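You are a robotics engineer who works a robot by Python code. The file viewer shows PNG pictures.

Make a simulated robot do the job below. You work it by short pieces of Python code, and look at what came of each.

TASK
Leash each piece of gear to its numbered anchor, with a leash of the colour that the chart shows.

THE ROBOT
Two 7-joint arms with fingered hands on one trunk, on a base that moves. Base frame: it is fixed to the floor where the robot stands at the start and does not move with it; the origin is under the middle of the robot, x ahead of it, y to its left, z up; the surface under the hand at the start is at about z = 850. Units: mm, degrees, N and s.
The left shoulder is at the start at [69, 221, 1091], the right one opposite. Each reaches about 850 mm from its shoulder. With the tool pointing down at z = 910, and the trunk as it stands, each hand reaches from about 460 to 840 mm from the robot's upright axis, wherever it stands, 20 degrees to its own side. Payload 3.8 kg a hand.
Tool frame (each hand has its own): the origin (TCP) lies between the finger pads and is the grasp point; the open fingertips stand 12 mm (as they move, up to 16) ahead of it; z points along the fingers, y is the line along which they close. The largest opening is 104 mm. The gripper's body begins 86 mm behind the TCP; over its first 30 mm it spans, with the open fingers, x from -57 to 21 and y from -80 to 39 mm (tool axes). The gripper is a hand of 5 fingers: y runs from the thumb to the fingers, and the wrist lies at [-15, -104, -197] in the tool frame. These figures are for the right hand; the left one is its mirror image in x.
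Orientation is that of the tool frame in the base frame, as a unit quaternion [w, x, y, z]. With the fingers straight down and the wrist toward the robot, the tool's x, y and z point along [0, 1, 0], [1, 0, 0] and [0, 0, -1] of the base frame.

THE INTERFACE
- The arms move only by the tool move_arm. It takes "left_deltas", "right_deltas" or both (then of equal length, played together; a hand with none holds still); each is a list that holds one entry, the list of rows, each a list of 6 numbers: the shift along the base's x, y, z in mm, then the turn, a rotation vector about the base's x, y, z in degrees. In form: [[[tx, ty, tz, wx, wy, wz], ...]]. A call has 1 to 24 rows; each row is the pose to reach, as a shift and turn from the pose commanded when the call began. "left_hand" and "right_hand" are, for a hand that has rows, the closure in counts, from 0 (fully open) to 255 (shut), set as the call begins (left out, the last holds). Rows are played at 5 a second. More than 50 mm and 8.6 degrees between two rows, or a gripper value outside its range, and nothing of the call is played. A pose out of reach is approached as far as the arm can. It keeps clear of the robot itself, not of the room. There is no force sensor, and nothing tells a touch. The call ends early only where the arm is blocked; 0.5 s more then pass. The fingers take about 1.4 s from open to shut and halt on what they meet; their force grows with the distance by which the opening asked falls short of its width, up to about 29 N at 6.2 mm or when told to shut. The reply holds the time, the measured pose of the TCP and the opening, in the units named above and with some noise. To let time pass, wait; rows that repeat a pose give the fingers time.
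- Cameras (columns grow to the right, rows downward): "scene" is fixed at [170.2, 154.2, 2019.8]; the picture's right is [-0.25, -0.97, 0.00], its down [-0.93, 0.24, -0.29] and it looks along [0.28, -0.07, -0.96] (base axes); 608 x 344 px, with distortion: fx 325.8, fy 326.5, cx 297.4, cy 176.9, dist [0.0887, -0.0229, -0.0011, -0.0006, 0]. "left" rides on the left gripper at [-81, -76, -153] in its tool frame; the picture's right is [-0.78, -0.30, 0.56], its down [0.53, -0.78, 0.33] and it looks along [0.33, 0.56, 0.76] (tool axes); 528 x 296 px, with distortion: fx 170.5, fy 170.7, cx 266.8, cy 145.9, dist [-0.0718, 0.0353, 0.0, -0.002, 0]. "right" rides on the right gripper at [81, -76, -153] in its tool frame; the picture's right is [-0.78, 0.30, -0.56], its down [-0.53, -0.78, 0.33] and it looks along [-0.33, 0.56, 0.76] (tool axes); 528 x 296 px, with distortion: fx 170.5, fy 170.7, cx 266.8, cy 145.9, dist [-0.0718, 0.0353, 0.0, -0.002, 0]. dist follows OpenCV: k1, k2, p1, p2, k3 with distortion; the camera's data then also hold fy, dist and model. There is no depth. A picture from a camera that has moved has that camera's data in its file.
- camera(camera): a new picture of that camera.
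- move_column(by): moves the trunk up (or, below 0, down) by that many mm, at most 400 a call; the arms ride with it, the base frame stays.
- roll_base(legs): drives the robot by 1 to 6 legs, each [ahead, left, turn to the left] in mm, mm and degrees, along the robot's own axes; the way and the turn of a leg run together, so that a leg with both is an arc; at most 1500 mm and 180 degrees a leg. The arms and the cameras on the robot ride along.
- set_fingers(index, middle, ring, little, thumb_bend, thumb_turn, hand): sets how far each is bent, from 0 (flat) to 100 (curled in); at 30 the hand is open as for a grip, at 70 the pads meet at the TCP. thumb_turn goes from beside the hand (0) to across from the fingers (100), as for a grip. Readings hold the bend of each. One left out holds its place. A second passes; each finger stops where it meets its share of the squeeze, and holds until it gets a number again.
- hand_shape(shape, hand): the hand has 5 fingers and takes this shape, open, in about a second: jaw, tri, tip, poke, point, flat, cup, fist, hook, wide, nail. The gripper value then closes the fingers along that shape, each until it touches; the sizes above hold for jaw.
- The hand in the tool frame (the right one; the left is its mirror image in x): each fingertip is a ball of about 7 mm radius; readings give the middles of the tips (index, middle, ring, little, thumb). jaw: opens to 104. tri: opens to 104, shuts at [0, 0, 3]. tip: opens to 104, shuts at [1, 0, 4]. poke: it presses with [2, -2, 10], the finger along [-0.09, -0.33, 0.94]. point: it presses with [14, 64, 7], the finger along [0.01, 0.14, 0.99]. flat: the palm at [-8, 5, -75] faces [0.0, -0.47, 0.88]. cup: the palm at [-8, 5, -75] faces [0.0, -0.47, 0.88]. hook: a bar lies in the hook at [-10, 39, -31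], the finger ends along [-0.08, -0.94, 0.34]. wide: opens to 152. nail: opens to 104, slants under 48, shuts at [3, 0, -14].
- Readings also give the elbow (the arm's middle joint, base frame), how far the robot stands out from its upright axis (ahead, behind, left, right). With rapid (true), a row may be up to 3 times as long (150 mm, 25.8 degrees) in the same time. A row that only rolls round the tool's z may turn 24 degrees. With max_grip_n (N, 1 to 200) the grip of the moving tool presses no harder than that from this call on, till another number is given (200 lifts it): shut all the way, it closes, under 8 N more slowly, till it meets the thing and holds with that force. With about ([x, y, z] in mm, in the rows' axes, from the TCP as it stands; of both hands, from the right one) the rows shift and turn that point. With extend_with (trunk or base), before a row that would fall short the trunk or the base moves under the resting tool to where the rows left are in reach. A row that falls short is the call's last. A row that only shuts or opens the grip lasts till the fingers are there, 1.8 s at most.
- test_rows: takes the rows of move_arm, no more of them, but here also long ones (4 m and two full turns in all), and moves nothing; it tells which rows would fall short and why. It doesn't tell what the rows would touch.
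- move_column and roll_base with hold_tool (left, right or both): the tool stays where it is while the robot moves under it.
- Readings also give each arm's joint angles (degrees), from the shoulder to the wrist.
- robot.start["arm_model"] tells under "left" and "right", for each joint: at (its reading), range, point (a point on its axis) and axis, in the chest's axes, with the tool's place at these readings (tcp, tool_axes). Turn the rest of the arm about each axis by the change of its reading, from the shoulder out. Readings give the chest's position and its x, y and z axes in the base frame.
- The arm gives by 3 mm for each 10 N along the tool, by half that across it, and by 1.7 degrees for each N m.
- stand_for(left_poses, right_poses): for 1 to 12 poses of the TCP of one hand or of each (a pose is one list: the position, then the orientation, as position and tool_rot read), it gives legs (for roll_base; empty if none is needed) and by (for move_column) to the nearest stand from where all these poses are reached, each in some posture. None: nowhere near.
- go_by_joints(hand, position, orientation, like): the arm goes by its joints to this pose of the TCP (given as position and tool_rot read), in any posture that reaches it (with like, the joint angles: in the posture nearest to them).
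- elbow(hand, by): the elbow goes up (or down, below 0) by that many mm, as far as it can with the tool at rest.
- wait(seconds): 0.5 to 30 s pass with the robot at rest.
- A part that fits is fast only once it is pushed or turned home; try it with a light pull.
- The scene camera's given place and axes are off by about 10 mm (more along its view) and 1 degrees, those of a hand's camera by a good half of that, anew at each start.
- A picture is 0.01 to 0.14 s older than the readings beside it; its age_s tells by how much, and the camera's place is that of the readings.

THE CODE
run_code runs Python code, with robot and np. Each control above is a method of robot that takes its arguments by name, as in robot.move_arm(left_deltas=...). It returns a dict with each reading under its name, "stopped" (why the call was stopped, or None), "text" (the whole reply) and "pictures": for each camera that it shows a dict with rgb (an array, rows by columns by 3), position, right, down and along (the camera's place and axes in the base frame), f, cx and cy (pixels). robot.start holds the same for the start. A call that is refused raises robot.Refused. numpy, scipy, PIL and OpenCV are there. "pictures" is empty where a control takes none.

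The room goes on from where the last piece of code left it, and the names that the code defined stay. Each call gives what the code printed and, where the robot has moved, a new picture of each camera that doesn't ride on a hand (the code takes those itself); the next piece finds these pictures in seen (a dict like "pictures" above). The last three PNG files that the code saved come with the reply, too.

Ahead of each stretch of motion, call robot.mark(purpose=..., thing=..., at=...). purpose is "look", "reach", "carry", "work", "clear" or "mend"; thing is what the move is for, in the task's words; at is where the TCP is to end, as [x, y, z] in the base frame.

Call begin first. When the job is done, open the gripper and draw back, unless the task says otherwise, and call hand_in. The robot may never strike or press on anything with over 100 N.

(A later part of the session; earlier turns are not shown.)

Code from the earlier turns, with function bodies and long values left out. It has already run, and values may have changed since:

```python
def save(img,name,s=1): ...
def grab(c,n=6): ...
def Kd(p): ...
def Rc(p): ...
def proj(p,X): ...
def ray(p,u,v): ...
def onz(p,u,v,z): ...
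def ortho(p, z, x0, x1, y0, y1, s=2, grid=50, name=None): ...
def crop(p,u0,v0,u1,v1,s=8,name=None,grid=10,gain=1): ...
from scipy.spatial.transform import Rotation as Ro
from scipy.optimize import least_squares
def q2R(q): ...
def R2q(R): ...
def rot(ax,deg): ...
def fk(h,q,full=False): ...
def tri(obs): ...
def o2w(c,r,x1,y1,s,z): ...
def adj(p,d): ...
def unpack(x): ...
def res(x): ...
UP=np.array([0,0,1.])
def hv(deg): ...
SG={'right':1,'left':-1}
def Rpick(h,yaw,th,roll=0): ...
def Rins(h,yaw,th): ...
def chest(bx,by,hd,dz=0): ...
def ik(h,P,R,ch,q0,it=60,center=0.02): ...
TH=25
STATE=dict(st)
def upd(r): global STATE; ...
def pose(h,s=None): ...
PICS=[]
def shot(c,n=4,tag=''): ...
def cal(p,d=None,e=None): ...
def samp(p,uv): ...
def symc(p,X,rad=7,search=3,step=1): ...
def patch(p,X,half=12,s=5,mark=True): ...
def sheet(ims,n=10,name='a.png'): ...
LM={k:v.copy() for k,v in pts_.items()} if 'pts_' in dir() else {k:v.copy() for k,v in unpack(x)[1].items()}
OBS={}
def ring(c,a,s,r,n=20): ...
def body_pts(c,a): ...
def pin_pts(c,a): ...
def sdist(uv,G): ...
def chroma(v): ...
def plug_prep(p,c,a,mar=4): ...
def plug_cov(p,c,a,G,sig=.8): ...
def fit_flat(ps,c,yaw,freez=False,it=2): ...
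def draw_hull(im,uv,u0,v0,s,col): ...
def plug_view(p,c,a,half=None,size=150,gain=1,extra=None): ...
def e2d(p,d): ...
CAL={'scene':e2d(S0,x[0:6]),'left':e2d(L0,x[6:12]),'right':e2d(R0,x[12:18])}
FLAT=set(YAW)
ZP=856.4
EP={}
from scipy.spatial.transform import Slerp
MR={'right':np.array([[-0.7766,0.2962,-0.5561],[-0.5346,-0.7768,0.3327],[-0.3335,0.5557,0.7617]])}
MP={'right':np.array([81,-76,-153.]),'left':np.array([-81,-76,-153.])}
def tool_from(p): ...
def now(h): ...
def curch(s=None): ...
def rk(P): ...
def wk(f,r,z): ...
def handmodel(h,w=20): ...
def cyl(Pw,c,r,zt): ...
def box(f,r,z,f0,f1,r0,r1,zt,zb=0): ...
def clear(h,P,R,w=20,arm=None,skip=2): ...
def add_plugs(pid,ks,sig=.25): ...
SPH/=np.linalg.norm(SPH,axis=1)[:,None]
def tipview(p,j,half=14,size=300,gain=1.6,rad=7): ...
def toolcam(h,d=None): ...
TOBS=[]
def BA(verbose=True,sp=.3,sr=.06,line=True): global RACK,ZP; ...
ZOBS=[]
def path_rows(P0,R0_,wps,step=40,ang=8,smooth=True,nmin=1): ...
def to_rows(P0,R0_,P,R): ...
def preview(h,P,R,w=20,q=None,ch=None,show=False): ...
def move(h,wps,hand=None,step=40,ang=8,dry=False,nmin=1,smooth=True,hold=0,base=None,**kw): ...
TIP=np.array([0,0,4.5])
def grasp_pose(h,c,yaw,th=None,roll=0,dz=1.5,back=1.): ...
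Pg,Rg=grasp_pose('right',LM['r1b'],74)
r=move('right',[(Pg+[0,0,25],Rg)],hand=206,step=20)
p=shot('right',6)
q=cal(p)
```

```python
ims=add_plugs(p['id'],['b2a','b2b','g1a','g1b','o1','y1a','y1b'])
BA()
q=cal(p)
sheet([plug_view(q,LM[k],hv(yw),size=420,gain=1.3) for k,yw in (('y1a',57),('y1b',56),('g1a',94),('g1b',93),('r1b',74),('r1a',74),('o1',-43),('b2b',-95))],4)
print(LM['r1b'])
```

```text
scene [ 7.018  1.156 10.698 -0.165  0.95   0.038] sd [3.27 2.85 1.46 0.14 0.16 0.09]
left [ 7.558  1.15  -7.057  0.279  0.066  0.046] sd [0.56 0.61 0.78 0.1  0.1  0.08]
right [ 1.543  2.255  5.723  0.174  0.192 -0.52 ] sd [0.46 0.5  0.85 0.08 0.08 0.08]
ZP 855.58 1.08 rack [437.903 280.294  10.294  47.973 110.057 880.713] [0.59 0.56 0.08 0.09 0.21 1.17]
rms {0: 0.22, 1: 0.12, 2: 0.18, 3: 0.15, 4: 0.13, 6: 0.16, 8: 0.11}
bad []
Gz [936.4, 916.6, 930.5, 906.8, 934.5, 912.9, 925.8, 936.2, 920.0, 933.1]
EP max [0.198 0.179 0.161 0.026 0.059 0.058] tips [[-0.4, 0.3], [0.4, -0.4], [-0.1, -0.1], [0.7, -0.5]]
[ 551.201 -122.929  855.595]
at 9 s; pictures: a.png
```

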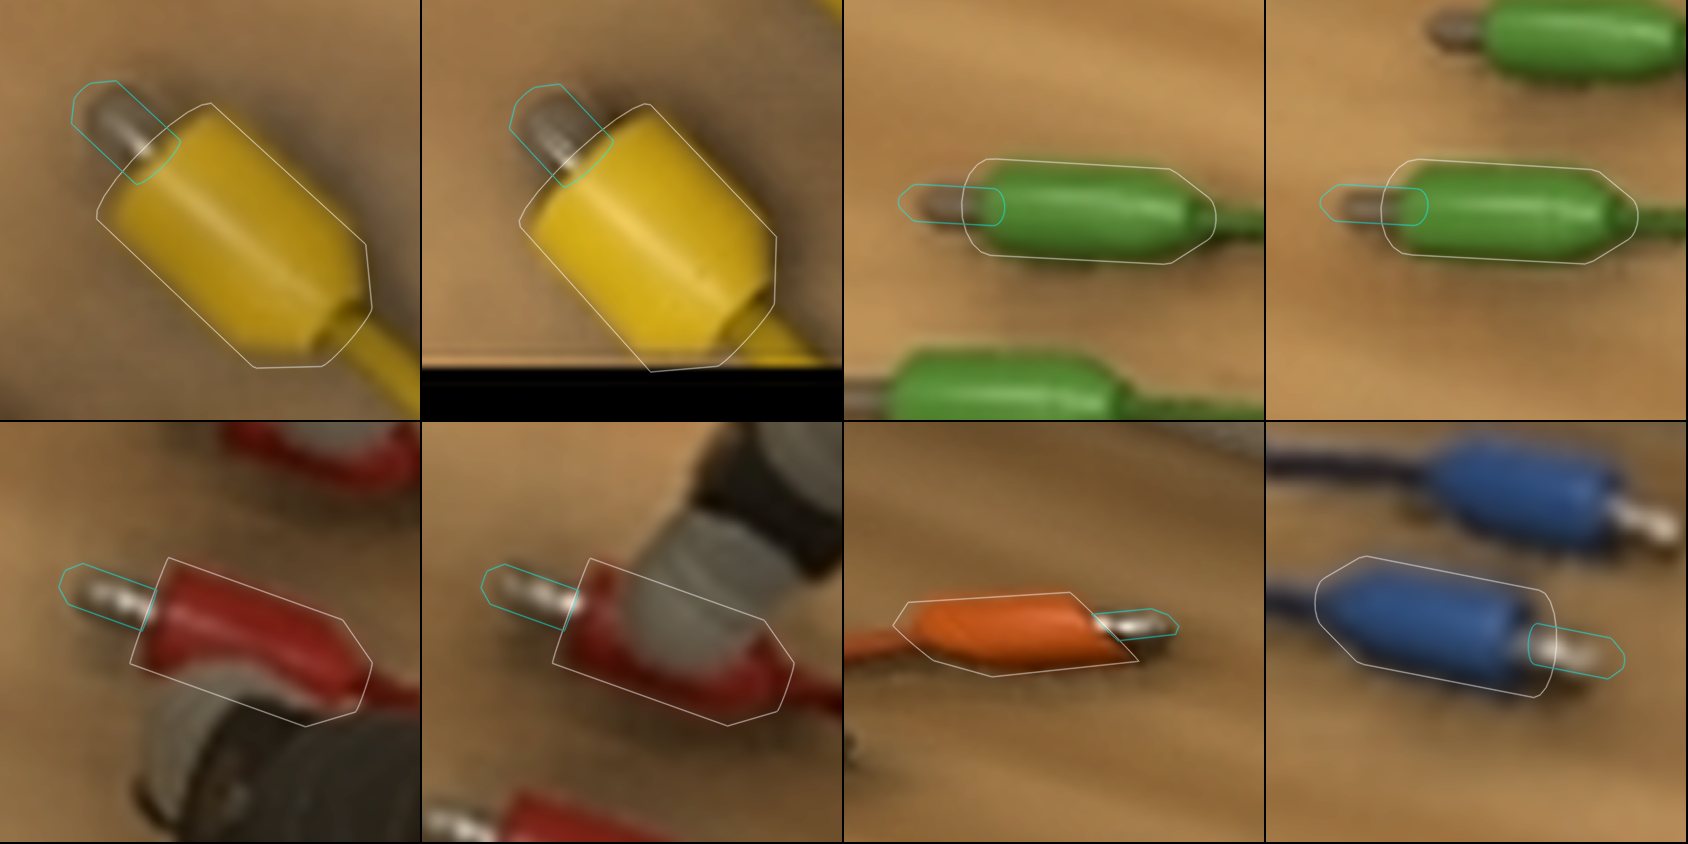

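```python
PR=5.5;PL=18.;PT=4.;PIN=9.;PINR=2.3
TIP=np.array([.5,-1,3.])
Pg,Rg=grasp_pose('right',LM['r1b'],74,dz=2.0,back=1.0)
r=move('right',[(Pg,Rg)],hand=215,step=8)
print(r['right_fingertips'],r['right_bend'])
p=shot('right',6); q=cal(p); P_,R_=tool_from(p)
sheet([plug_view(q,LM['r1b'],hv(74),half=30,size=700,gain=1.5,extra=[P_+R_@np.array(t)+7*SPH for t in ([.5,16,3.4],[.5,-18,2])])],3,'b.png')
```

```text
right at [ 551.3 -125.5  862.3] err [-0.1  0.3  2.2] [ 0.1 -0.   0.1] w 14.9 q [84, 13, -62, 50, 55, -53, 47] t 10.2
["right joints allow a turn about the tool's z of: [40.0, -40.0]"]
[[-0.1, 14.5, 4.5], [-7.9, -3.6, -47.5], [-25.1, -7.1, -55.0], [-36.4, -8.0, -61.3], [1.1, -14.7, 2.7]] [63.0, 93.0, 95.0, 96.0, 65.0, 100.0]
at 10 s; pictures: scene, b.png
```

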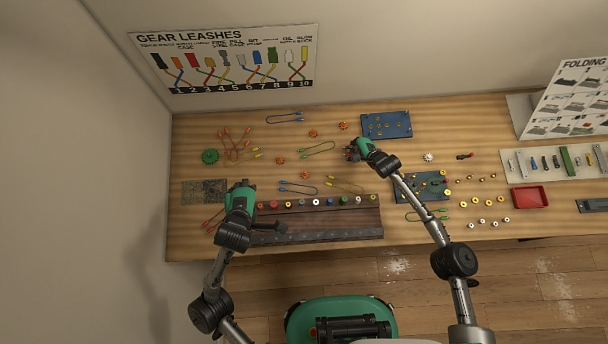

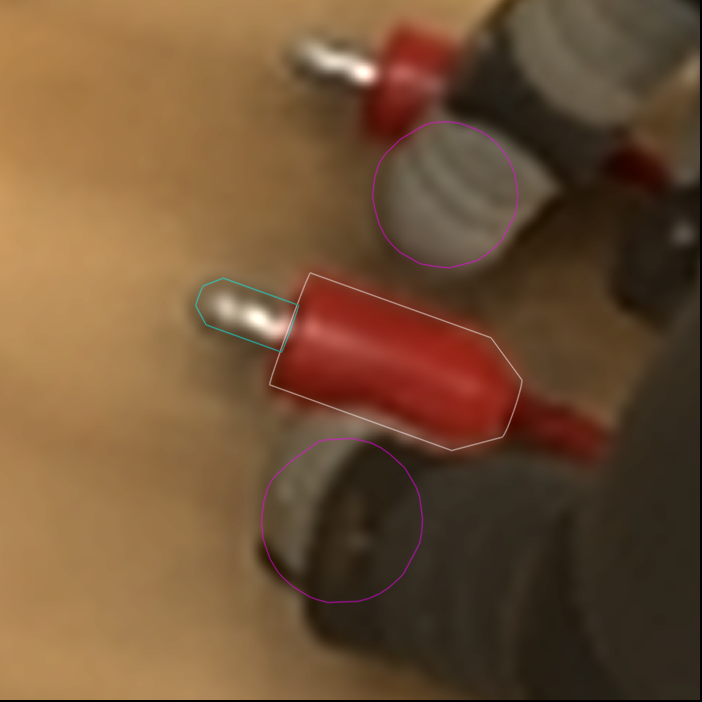

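```python
def rel(h,rows,hand=None,**kw):
    a={h+'_deltas':[[list(map(float,list(r_)+[0]*(6-len(r_)))) for r_ in rows]]}
    if hand is not None: a[h+'_hand']=hand
    P0,R0_=now(h); r=upd(robot.move_arm(**a,**kw)); Pn,Rn=now(h)
    print(h,'at',Pn.round(1),'moved',(Pn-P0).round(1),np.degrees(Ro.from_matrix(Rn@R0_.T).as_rotvec()).round(1),'w',r[h+'_grip_width'],'tips',r[h+'_fingertips'][0],r[h+'_fingertips'][4],'t',r['time'])
    return r
r=rel('right',[[0,0,1.5]]*4,hand=255,max_grip_n=20)
p=shot('right',6); q=cal(p); P_,R_=tool_from(p)
sheet([plug_view(q,LM['r1b'],hv(74),half=30,size=600,gain=1.5)],3,'b.png')
```

```text
right at [ 550.1 -124.3  866.6] moved [-1.2  1.2  4.4] [ 0.1 -0.3 -0. ] w 7.0 tips [7.3, 3.9, 1.9] [3.2, -3.2, 0.6] t 11.4
at 12 s; pictures: scene, b.png
```

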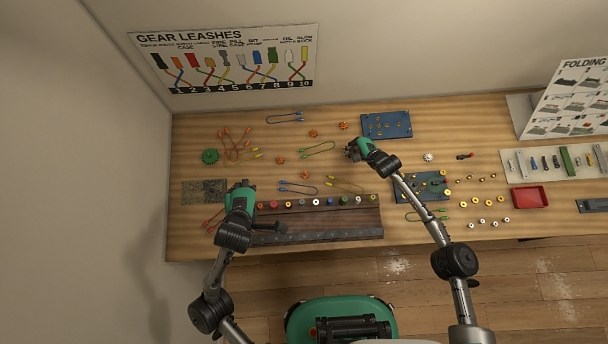

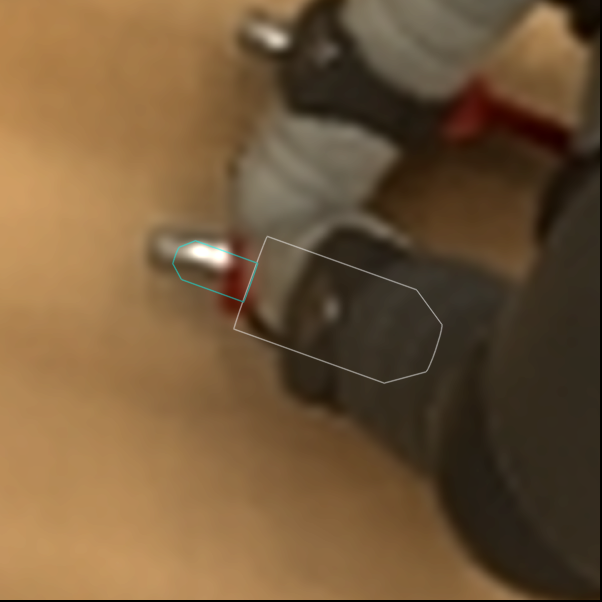

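```python
robot.mark(purpose='mend',thing='red leash',at=[551,-125,885])
r=rel('right',[[0,0,12],[0,0,28]])
r=upd(robot.hand_shape(shape='nail',hand='right')); print(r['right_grip_width'],r['right_fingertips'],r['right_bend'])
p=shot('right',4); a=crop(p,215,95,355,260,5,grid=0,gain=1.5)
r=rel('right',[[0,0,0]],hand=200); print(r['right_fingertips'],r['right_bend'])
p=shot('right',6); b=crop(p,215,95,355,260,5,grid=0,gain=1.5)
sheet([a,b],2)
```

```text
right at [ 550.8 -125.1  890.9] moved [-0.6 -2.1 20.4] [-0.3  0.6 -0.1] w 0.0 tips [0.5, 5.4, 3.9] [0.4, -6.3, 3.4] t 12.5
96.0 [[-0.1, 53.2, 4.1], [-7.5, -4.5, -46.6], [-24.6, -7.0, -54.8], [-36.3, -7.7, -62.8], [-0.7, -55.1, 3.1]] [33.0, 93.0, 95.0, 96.0, 33.0, 98.0]
right at [ 551.1 -125.   890.7] moved [-0.  -0.1 -0.1] [ 0.  0. -0.] w 22.7 tips [3.3, 17.9, -13.7] [2.1, -18.8, -15.5] t 15.9
[[3.3, 17.9, -13.7], [-9.5, -4.3, -47.6], [-24.6, -7.0, -54.8], [-37.5, -8.0, -62.2], [2.1, -18.8, -15.5]] [72.0, 93.0, 95.0, 96.0, 50.0, 100.0]
at 16 s; pictures: scene, a.png
```

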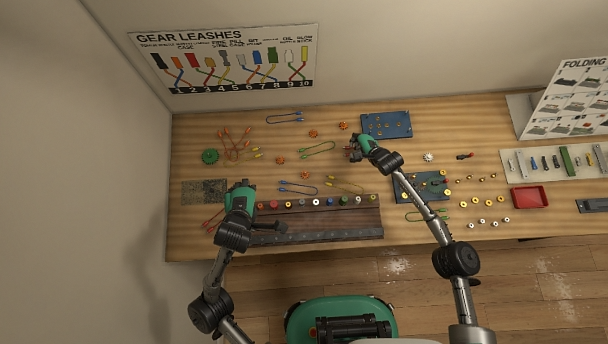

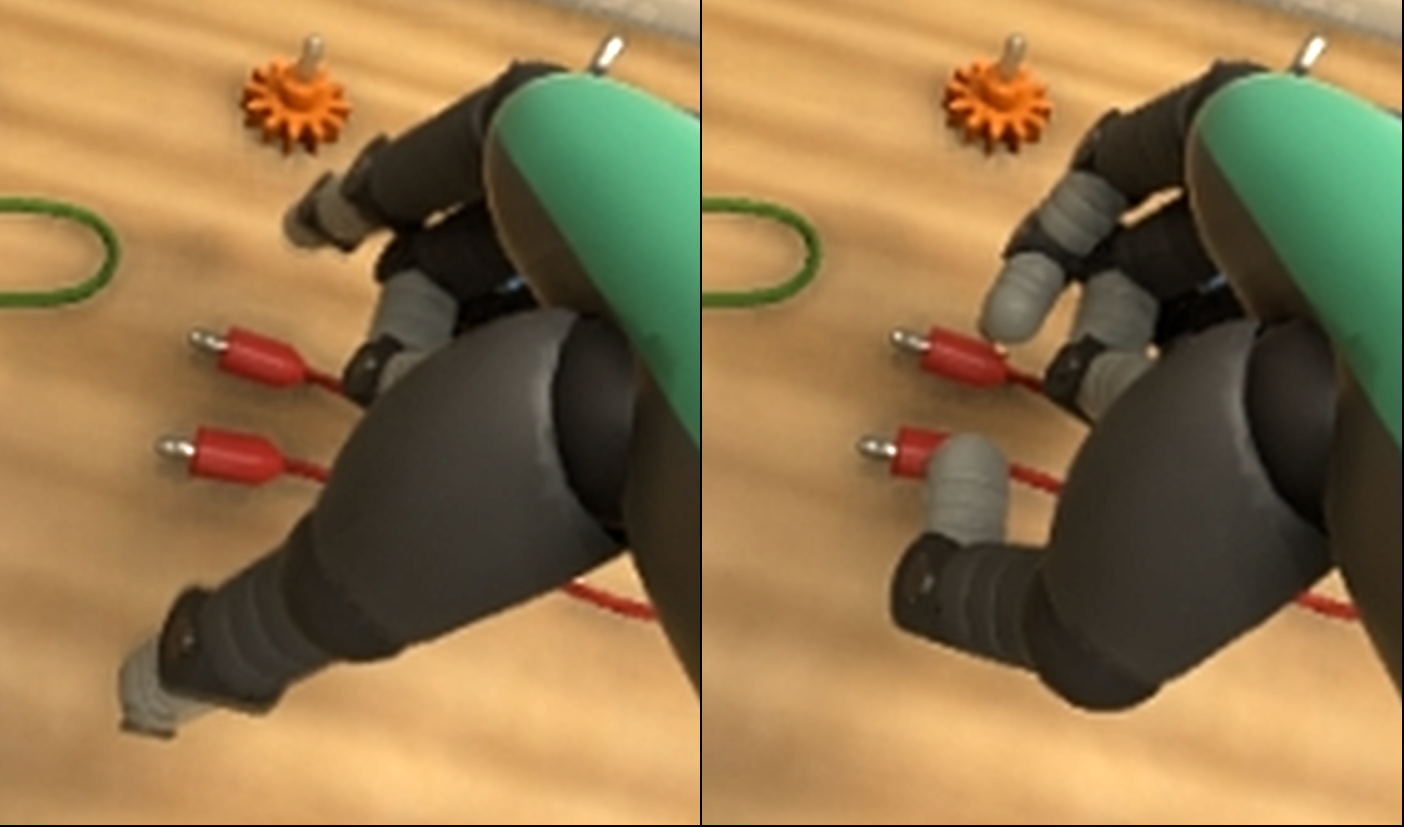

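```python
tc=toolcam('right')
def onx(tc,u,v,x):
    r_=ray(tc,u,v);o=tc['position']; return o+r_*(x-o[0])/r_[0]
for nm,(c_,r_),xx in [('mid PIP',(1102-702,268),-11),('mid DIP',(1078-702,368),-10),('idx tip',(1010-702,312),3.3),('idx DIP',(1038-702,248),5),('idx PIP',(1108-702,155),7),('th tip',(968-702,470),2.5),('th IP',(935-702,582),2.5),('th MCP',(1090-702,640),2.5)]:
    print(nm,onx(tc,215+c_/5,95+r_/5,xx).round(1))
sheet([crop(p,255,120,315,230,9,gain=1.5),crop(PICS[-2],225,195,285,255,9,gain=1.5),crop(PICS[9],235,150,295,225,9,gain=1.5)],3)
```

```text
mid PIP [-11.   35.5 -22.3]
mid DIP [-10.    8.8 -24.2]
idx tip [  3.3  17.6 -14.5]
idx DIP [  5.   30.9 -20.9]
idx PIP [  7.   44.9 -40.7]
th tip [  2.5 -18.1 -16.1]
th IP [  2.5 -39.3 -16.9]
th MCP [  2.5 -48.6 -59.7]
at 16 s; pictures: a.png
```

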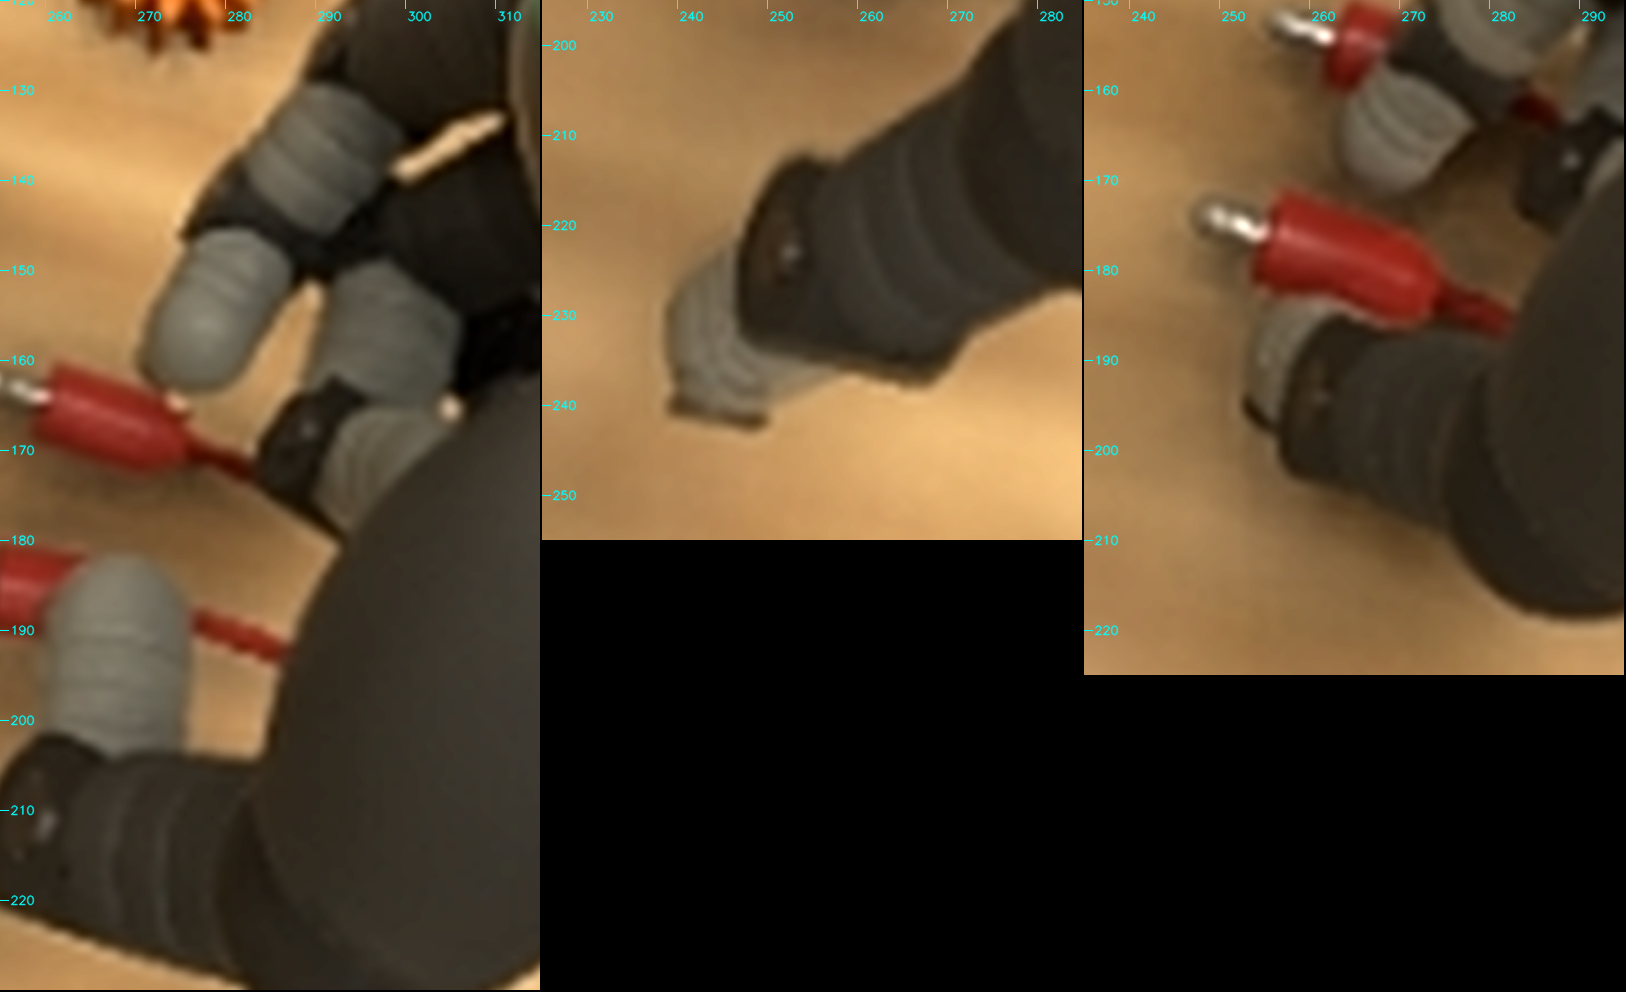

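```python
for k in list(FLAT): pass
q=cal(PICS[-2])
c1,y1,e1=fit_flat([q],LM['r1b']+[3,0,0],65,it=4); c2,y2,e2=fit_flat([q],LM['r1a'],74,it=4)
print(c1,y1,e1,c2,y2,e2,np.linalg.norm(c1-c2),LM['r1b'],LM['r1a'])
sheet([plug_view(q,c1,hv(y1),size=350,gain=1.3),plug_view(q,c2,hv(y2),size=350,gain=1.3)],2)
```

```text
[ 552.282 -124.244  855.595] 85.13074080547003 0.18154239422180143 [ 579.405 -130.201  855.42 ] 75.40432979101101 0.18263453010123984 27.769506472789462 [ 551.201 -122.929  855.595] [ 577.821 -130.106  855.42 ]
at 16 s; pictures: a.png
```

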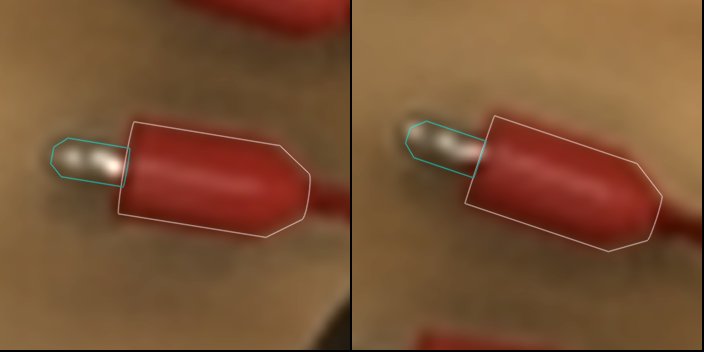

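```python
TH=15
cA,yA=c1,y1; cB,yB=c2,y2
Rg=Rpick('right',83,TH)
gap=(cA+cB)/2
robot.mark(purpose='reach',thing='red leash',at=[552,-125,845])
Ph=np.r_[gap[:2],850+7+16]-Rg@np.array([0,33,7.])
r=move('right',[(Ph,Rg)],hand=124,step=10,ang=4,hold=1,max_grip_n=5)
print(r['right_fingertips'],r['right_bend'])
p=shot('right',4); P_,R_=tool_from(p); q=cal(p)
sheet([plug_view(q,cA,hv(yA),half=50,size=700,gain=1.5,extra=[P_+R_@np.array(r['right_fingertips'][j])+7*SPH for j in (0,4)])],3,'b.png')
```

```text
right at [ 533.2 -125.7  879.5] err [ 0.3 -0.7 -0.3] [ 0.1 -0.  -0.1] w 52.8 q [87, 14, -63, 53, 56, -60, 38] t 17.0
["right joints allow a turn about the tool's z of: [40.0, -40.0]"]
[[-0.3, 32.4, -10.2], [-9.5, -4.3, -47.6], [-24.6, -7.0, -54.8], [-37.5, -8.0, -62.2], [0.7, -35.4, -10.9]] [56.0, 93.0, 95.0, 96.0, 38.0, 100.0]
at 17 s; pictures: scene, b.png
```

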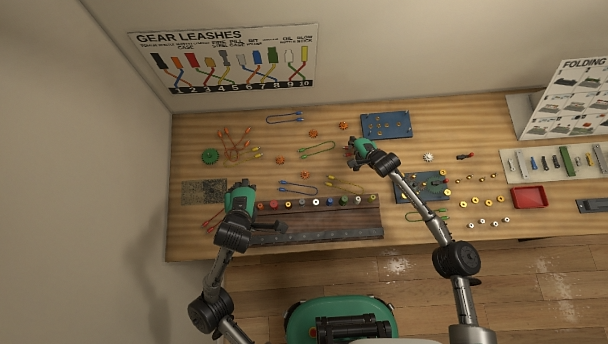

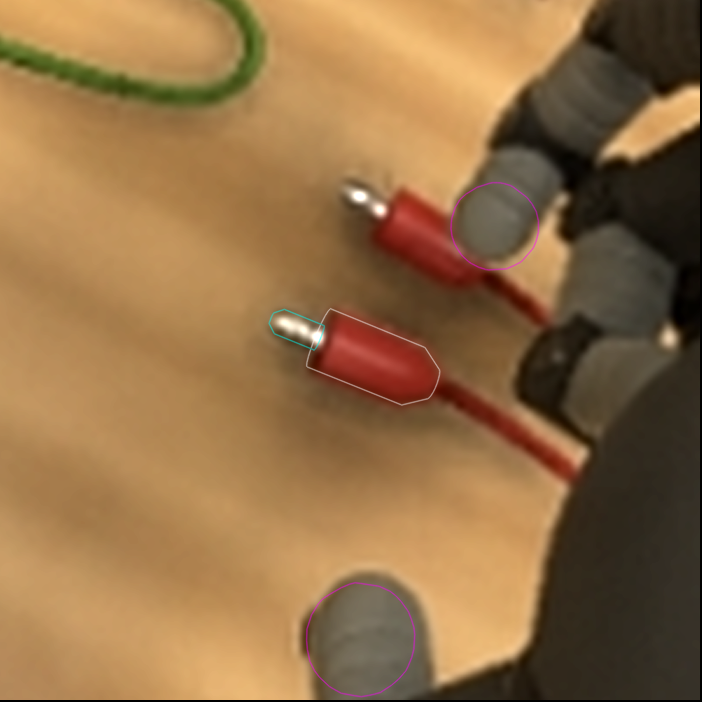

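```python
Ph=np.r_[gap[:2],850+7+18]-Rg@np.array([0,49,2.])
r=move('right',[(Ph,Rg)],hand=48,step=8,ang=4,hold=1)
print(r['right_fingertips'],r['right_bend'])
p=shot('right',4); P_,R_=tool_from(p); q=cal(p)
sheet([plug_view(q,cA,hv(yA),half=60,size=700,gain=1.5,extra=[P_+R_@np.array(r['right_fingertips'][j])+7*SPH for j in (0,4)])],3,'b.png')
```

```text
right at [ 516.8 -120.8  876.9] err [-0.3  0.9 -0. ] [-0.  -0.1  0.3] w 84.7 q [86, 17, -65, 60, 55, -61, 42] t 18.0
["right joints allow a turn about the tool's z of: [50.0, -50.0]"]
[[-0.6, 49.7, 3.7], [-9.5, -4.3, -47.6], [-24.6, -7.0, -54.8], [-37.5, -8.0, -62.2], [-0.2, -49.5, 2.7]] [37.0, 93.0, 95.0, 96.0, 38.0, 98.0]
at 18 s; pictures: scene, b.png
```

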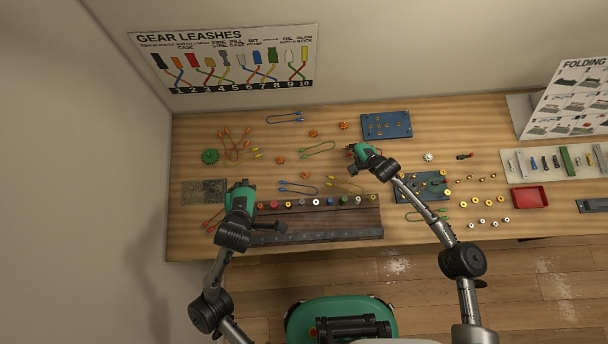

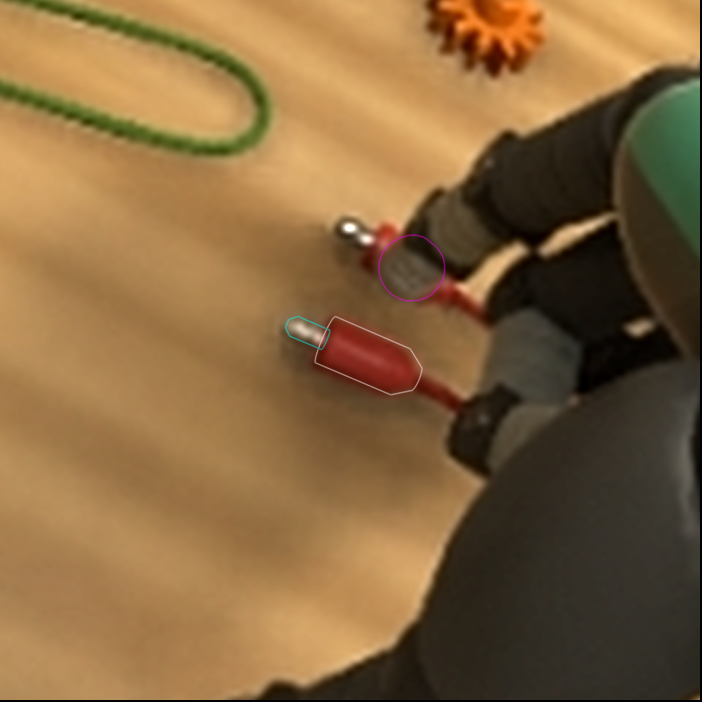

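```python
yv=Rg[:,1]
robot.mark(purpose='work',thing='red leash',at=(P_+yv*24-UP*14).round(0).tolist())
r=rel('right',[-UP*8,-UP*13.8,-UP*13.8+yv*8,-UP*13.8+yv*16,-UP*13.8+yv*24])
NT=np.array([2.7,-.4,-14.6])
def nail_pose(h,c,yaw,th=None,hz=7.7,back=.5):
    R=Rpick(h,yaw,TH if th is None else th); return np.r_[(c-hv(yaw)*back)[:2],850+hz]-R@(NT*[SG[h],1,1]),R
Pg,Rg=nail_pose('right',cA,85)
robot.mark(purpose='reach',thing='red leash',at=Pg.round(0).tolist())
P_,R_=now('right'); d=Pg-P_; dh=d*[1,1,0]; w_=np.degrees(Ro.from_matrix(Rg@R_.T).as_rotvec())
r=rel('right',[np.r_[dh*t+UP*z,w_*t] for t,z in ((.3,1),(.6,1),(.9,0),(1,-2),(1,-8),(1,d[2]+4))],hand=200)
p=shot('right',6); P_,R_=tool_from(p); q=cal(p); print(P_-Pg)
sheet([plug_view(q,cA,hv(yA),half=50,size=700,gain=1.5,extra=[P_+R_@np.array(r['right_fingertips'][j])+7*SPH for j in (0,4)])],3,'b.png')
```

```text
right at [ 540.4 -124.9  864.3] moved [ 23.6  -4.1 -12.6] [0.1 0.1 0.1] w 84.7 tips [-0.6, 49.7, 3.7] [-0.2, -49.5, 2.7] t 19.6
right at [ 553.9 -122.7  845.2] moved [ 13.6   2.2 -19. ] [0.1 0.3 1.2] w 25.0 tips [1.9, 17.9, -13.6] [2.4, -20.6, -15.0] t 21.4
[1.196 0.879 2.279]
at 21 s; pictures: scene, b.png
```

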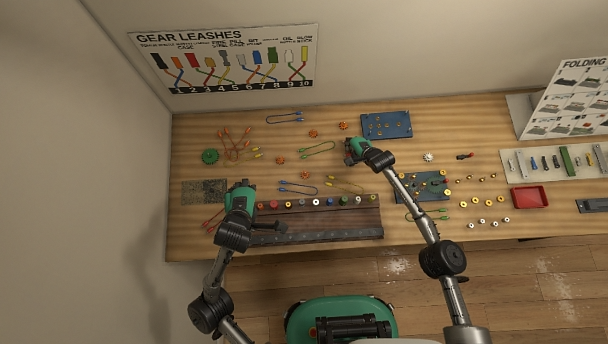

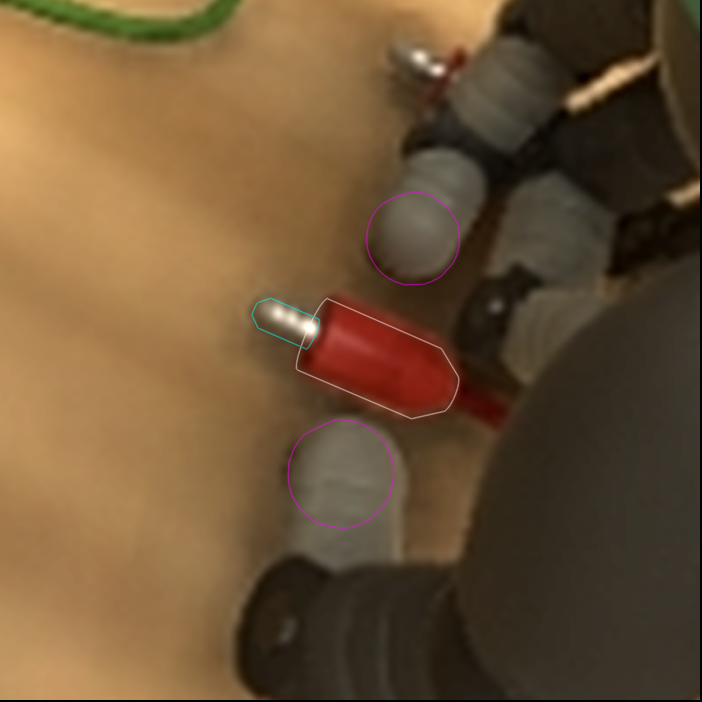

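```python
r=rel('right',[[-.5,-.5,-1.6],[-.5,-.5,-3.2]])
r=rel('right',[[0,0,0]],hand=255,max_grip_n=5)
p=shot('right',6); P_,R_=tool_from(p); q=cal(p); print(P_-Pg)
sheet([plug_view(q,cA,hv(yA),half=35,size=700,gain=1.5,extra=[P_+R_@np.array(r['right_fingertips'][j])+7*SPH for j in (0,4)])],3,'b.png')
```

```text
right at [ 551.8 -122.7  843.2] moved [-2.1 -0.  -1.9] [-0.1 -0.1  0. ] w 22.8 tips [3.3, 19.1, -13.8] [1.9, -18.8, -14.9] t 22.1
right at [ 551.9 -122.8  843.6] moved [ 0.1 -0.   0.4] [-0. -0. -0.] w 8.2 tips [3.1, 9.9, -12.5] [1.4, -14.6, -15.6] t 23.0
[-0.796  0.824  0.705]
at 23 s; pictures: scene, b.png
```

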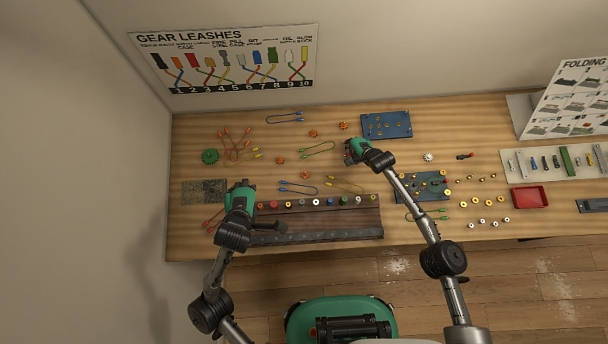

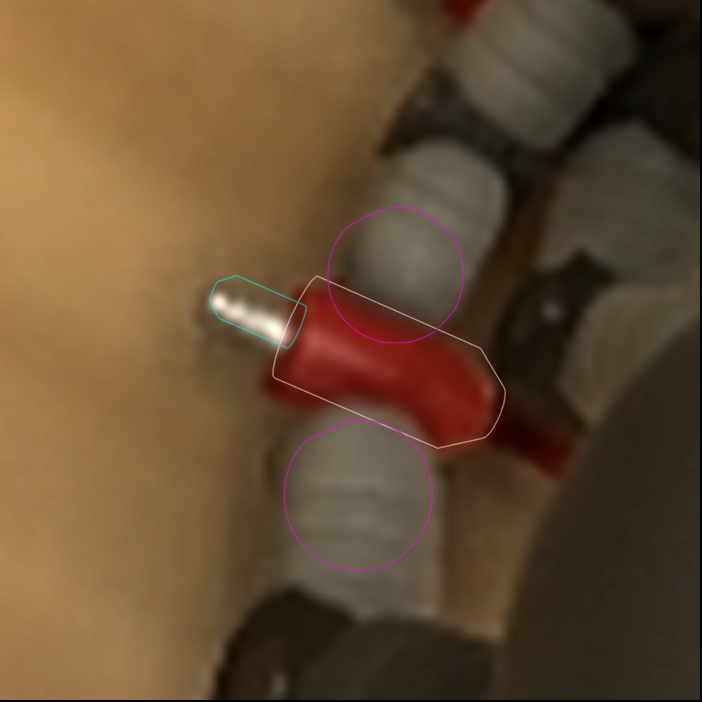

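```python
pA=p
robot.mark(purpose='carry',thing='red leash',at=[552,-123,885])
r=rel('right',[[0,0,z] for z in (6,14,22,30,40)])
p=shot('right',6)
sheet([crop(pA,240,135,310,205,9,gain=1.5),crop(p,240,135,310,205,9,gain=1.5)],2)
```

```text
right at [ 553.2 -123.4  882.1] moved [ 1.2 -0.6 38.5] [-0.1 -0.4  0.5] w 6.7 tips [3.1, 9.9, -12.5] [2.7, -12.9, -15.3] t 24.5
at 24 s; pictures: scene, a.png
```

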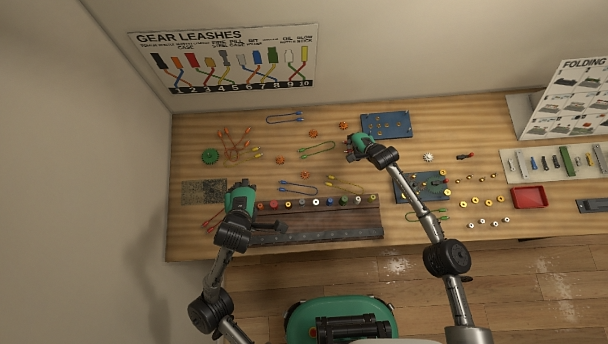

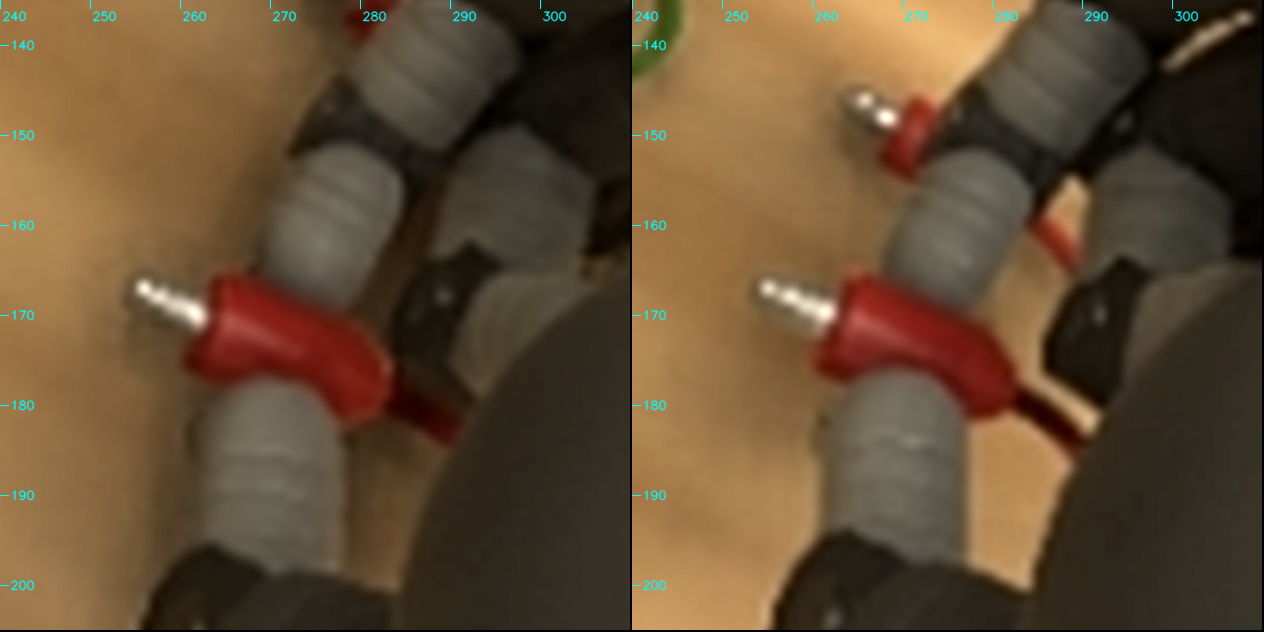

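```python
def handmodel(h,w=20):
    S=[]
    def cap(a,b,ra,rb,n=4):
        for t in np.linspace(0,1,n): S.append(np.r_[np.array(a)*(1-t)+np.array(b)*t,ra*(1-t)+rb*t])
    k=w/2+7
    cap((3,k,-14),(5,k+13,-21),7,8);cap((5,k+13,-21),(7,k*.6+34,-41),8,9);cap((7,k*.6+34,-41),(10,25,-78),9,12)
    cap((2.5,-k,-15),(2.5,-k-21,-17),7,9);cap((2.5,-k-21,-17),(2.5,-48,-60),9,14);cap((2.5,-48,-60),(0,-52,-95),14,22)
    for xx,zz in((-10.5,-23),(-27,-30),(-43,-40)):
        cap((xx,35,zz),(xx,9,zz-1),8.5,8.5,3);cap((xx,35,zz),(xx,28,-75),9,10,3)
    for xx in(-40,-18,4): cap((xx,20,-85),(xx,-58,-120),17,20)
    cap((-15,-60,-135),(-15,-104,-197),40,46,3); cap((-15,-104,-197),(-15,-104,-197),56,56,1)
    cap((20,-80,-165),(81,-76,-153),10,10);S.append(np.r_[81,-76,-153,22])
    S=np.array(S); S[:,0]*=SG[h]; return S
def a_tool(h,th): return np.array([SG[h]*np.cos(np.radians(th)),0,np.sin(np.radians(th))])
def align(a,b):
    v=np.cross(a,b); s=np.linalg.norm(v)
    return np.eye(3) if s<1e-9 else rot(v,np.degrees(np.arctan2(s,a@b)))
def ins_pose(h,sock,f,ct,at,gap):
    # gap = height of the barrel's face over the socket's top
    R=Rins(h,f,TH); R=align(R@at,-UP)@R
    return sock+UP*(gap+PL/2)-R@ct,R
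P_,R_=tool_from(pA); ct=R_.T@(np.r_[cA[:2],855.5]-P_); at=R_.T@hv(yA); print(ct,at)
Ph,Rh=ins_pose('right',LM['G10'],-30,ct,a_tool('right',15),45)
P_,R_=now('right'); Rm=Slerp([0,1],Ro.from_matrix([R_,Rh]))([.2,.7]).as_matrix()
wps=[(np.array([520,-128,955]),Rm[0]),(np.array([430,-145,1000]),Rm[1]),(Ph,Rh)]
move('right',wps,dry=2);
```

```text
[  1.707   0.452 -11.859] [ 0.966 -0.01   0.259]
0 [ 541. -125.  908.] [ 90.  13. -65.  52.  56. -60.  31.] 0.0 [(54.4, 'plate', 35), (64.3, 'table', 11)]
1 [ 529. -127.  933.] [ 92.  16. -67.  60.  53. -63.  31.] 0.0 [(85.7, 'plate', 29), (87.4, 'table', 11)]
2 [ 517. -129.  953.] [ 93.  20. -69.  68.  51. -64.  30.] 0.0 [(100.4, 'G9', 13), (100.5, 'G10', 14)]
3 [ 505. -131.  963.] [ 94.  23. -70.  75.  47. -65.  29.] 0.0 [(91.6, 'G10', 13), (94.2, 'G9', 11)]
4 [ 492. -133.  969.] [ 94.  26. -72.  82.  44. -66.  27.] 0.0 [(82.1, 'G10', 13), (88.1, 'G9', 11)]
5 [ 479. -136.  976.] [ 94.  29. -73.  89.  40. -66.  25.] 0.0 [(74.4, 'G10', 13), (84.1, 'G9', 11)]
6 [ 466. -138.  982.] [ 94.  31. -74.  95.  37. -67.  22.] 0.0 [(67.8, 'G10', 11), (82.4, 'G9', 11)]
7 [ 453. -141.  988.] [ 93.  34. -75. 100.  33. -67.  19.] 0.0 [(63.8, 'G10', 11), (82.9, 'G9', 11)]
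8 [ 440. -143.  994.] [ 93.  37. -75. 106.  30. -67.  16.] 0.0 [(62.4, 'G10', 11), (85.3, 'G9', 11)]
9 [ 427. -145.  998.] [ 91.  39. -75. 111.  26. -67.  12.] 0.0 [(61.0, 'G10', 11), (87.1, 'G9', 11)]
10 [ 413. -147.  996.] [ 89.  42. -75. 116.  21. -66.   8.] 0.0 [(56.9, 'G10', 11), (82.8, 'G8', 5)]
11 [ 399. -148.  992.] [ 86.  45. -76. 121.  16. -64.   4.] 0.0 [(53.3, 'G10', 11), (70.0, 'G8', 5)]
12 [ 385. -149.  989.] [ 83.  48. -75. 125.  10. -62.  -1.] 0.0 [(50.9, 'G10', 10), (59.8, 'G8', 5)]
13 [ 371. -151.  986.] [ 79.  51. -75. 129.   5. -60.  -6.] 0.0 [(48.3, 'G10', 0), (53.5, 'G8', 5)]
14 rows (((48.3, 'G10', 0), 13), np.float64(0.0), array([ 79.,  51., -75., 129.,   5., -60.,  -6.]))
at 24 s; pictures: none, as the robot has not moved
```

```python
robot.mark(purpose='carry',thing='red leash to glow stick',at=Ph.round(0).tolist())
r=move('right',wps,max_grip_n=9)
p=shot('right',6); pl=shot('left',6)
save(p['rgb'],'a.png',3); save(pl['rgb'],'b.png',3)
P_,R_=tool_from(p); q=cal(p); c=P_+R_@ct; a=R_@a_tool('right',15)
sheet([plug_view(q,c,a,half=40,size=700,gain=1.5),plug_view(cal(pl),c,a,half=30,size=700,gain=1.5)],2,'c.png')
```

```text
right at [ 370.3 -150.1  986.5] err [-0.6  0.7  0.9] [ 0.  -0.1 -0.2] w 5.8 q [96, 52, -92, 129, 5, -59, 6] t 27.7
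["right joints allow a turn about the tool's z of: [210.0, -230.0]"]
at 28 s; pictures: scene, a.png, b.png, c.png
```

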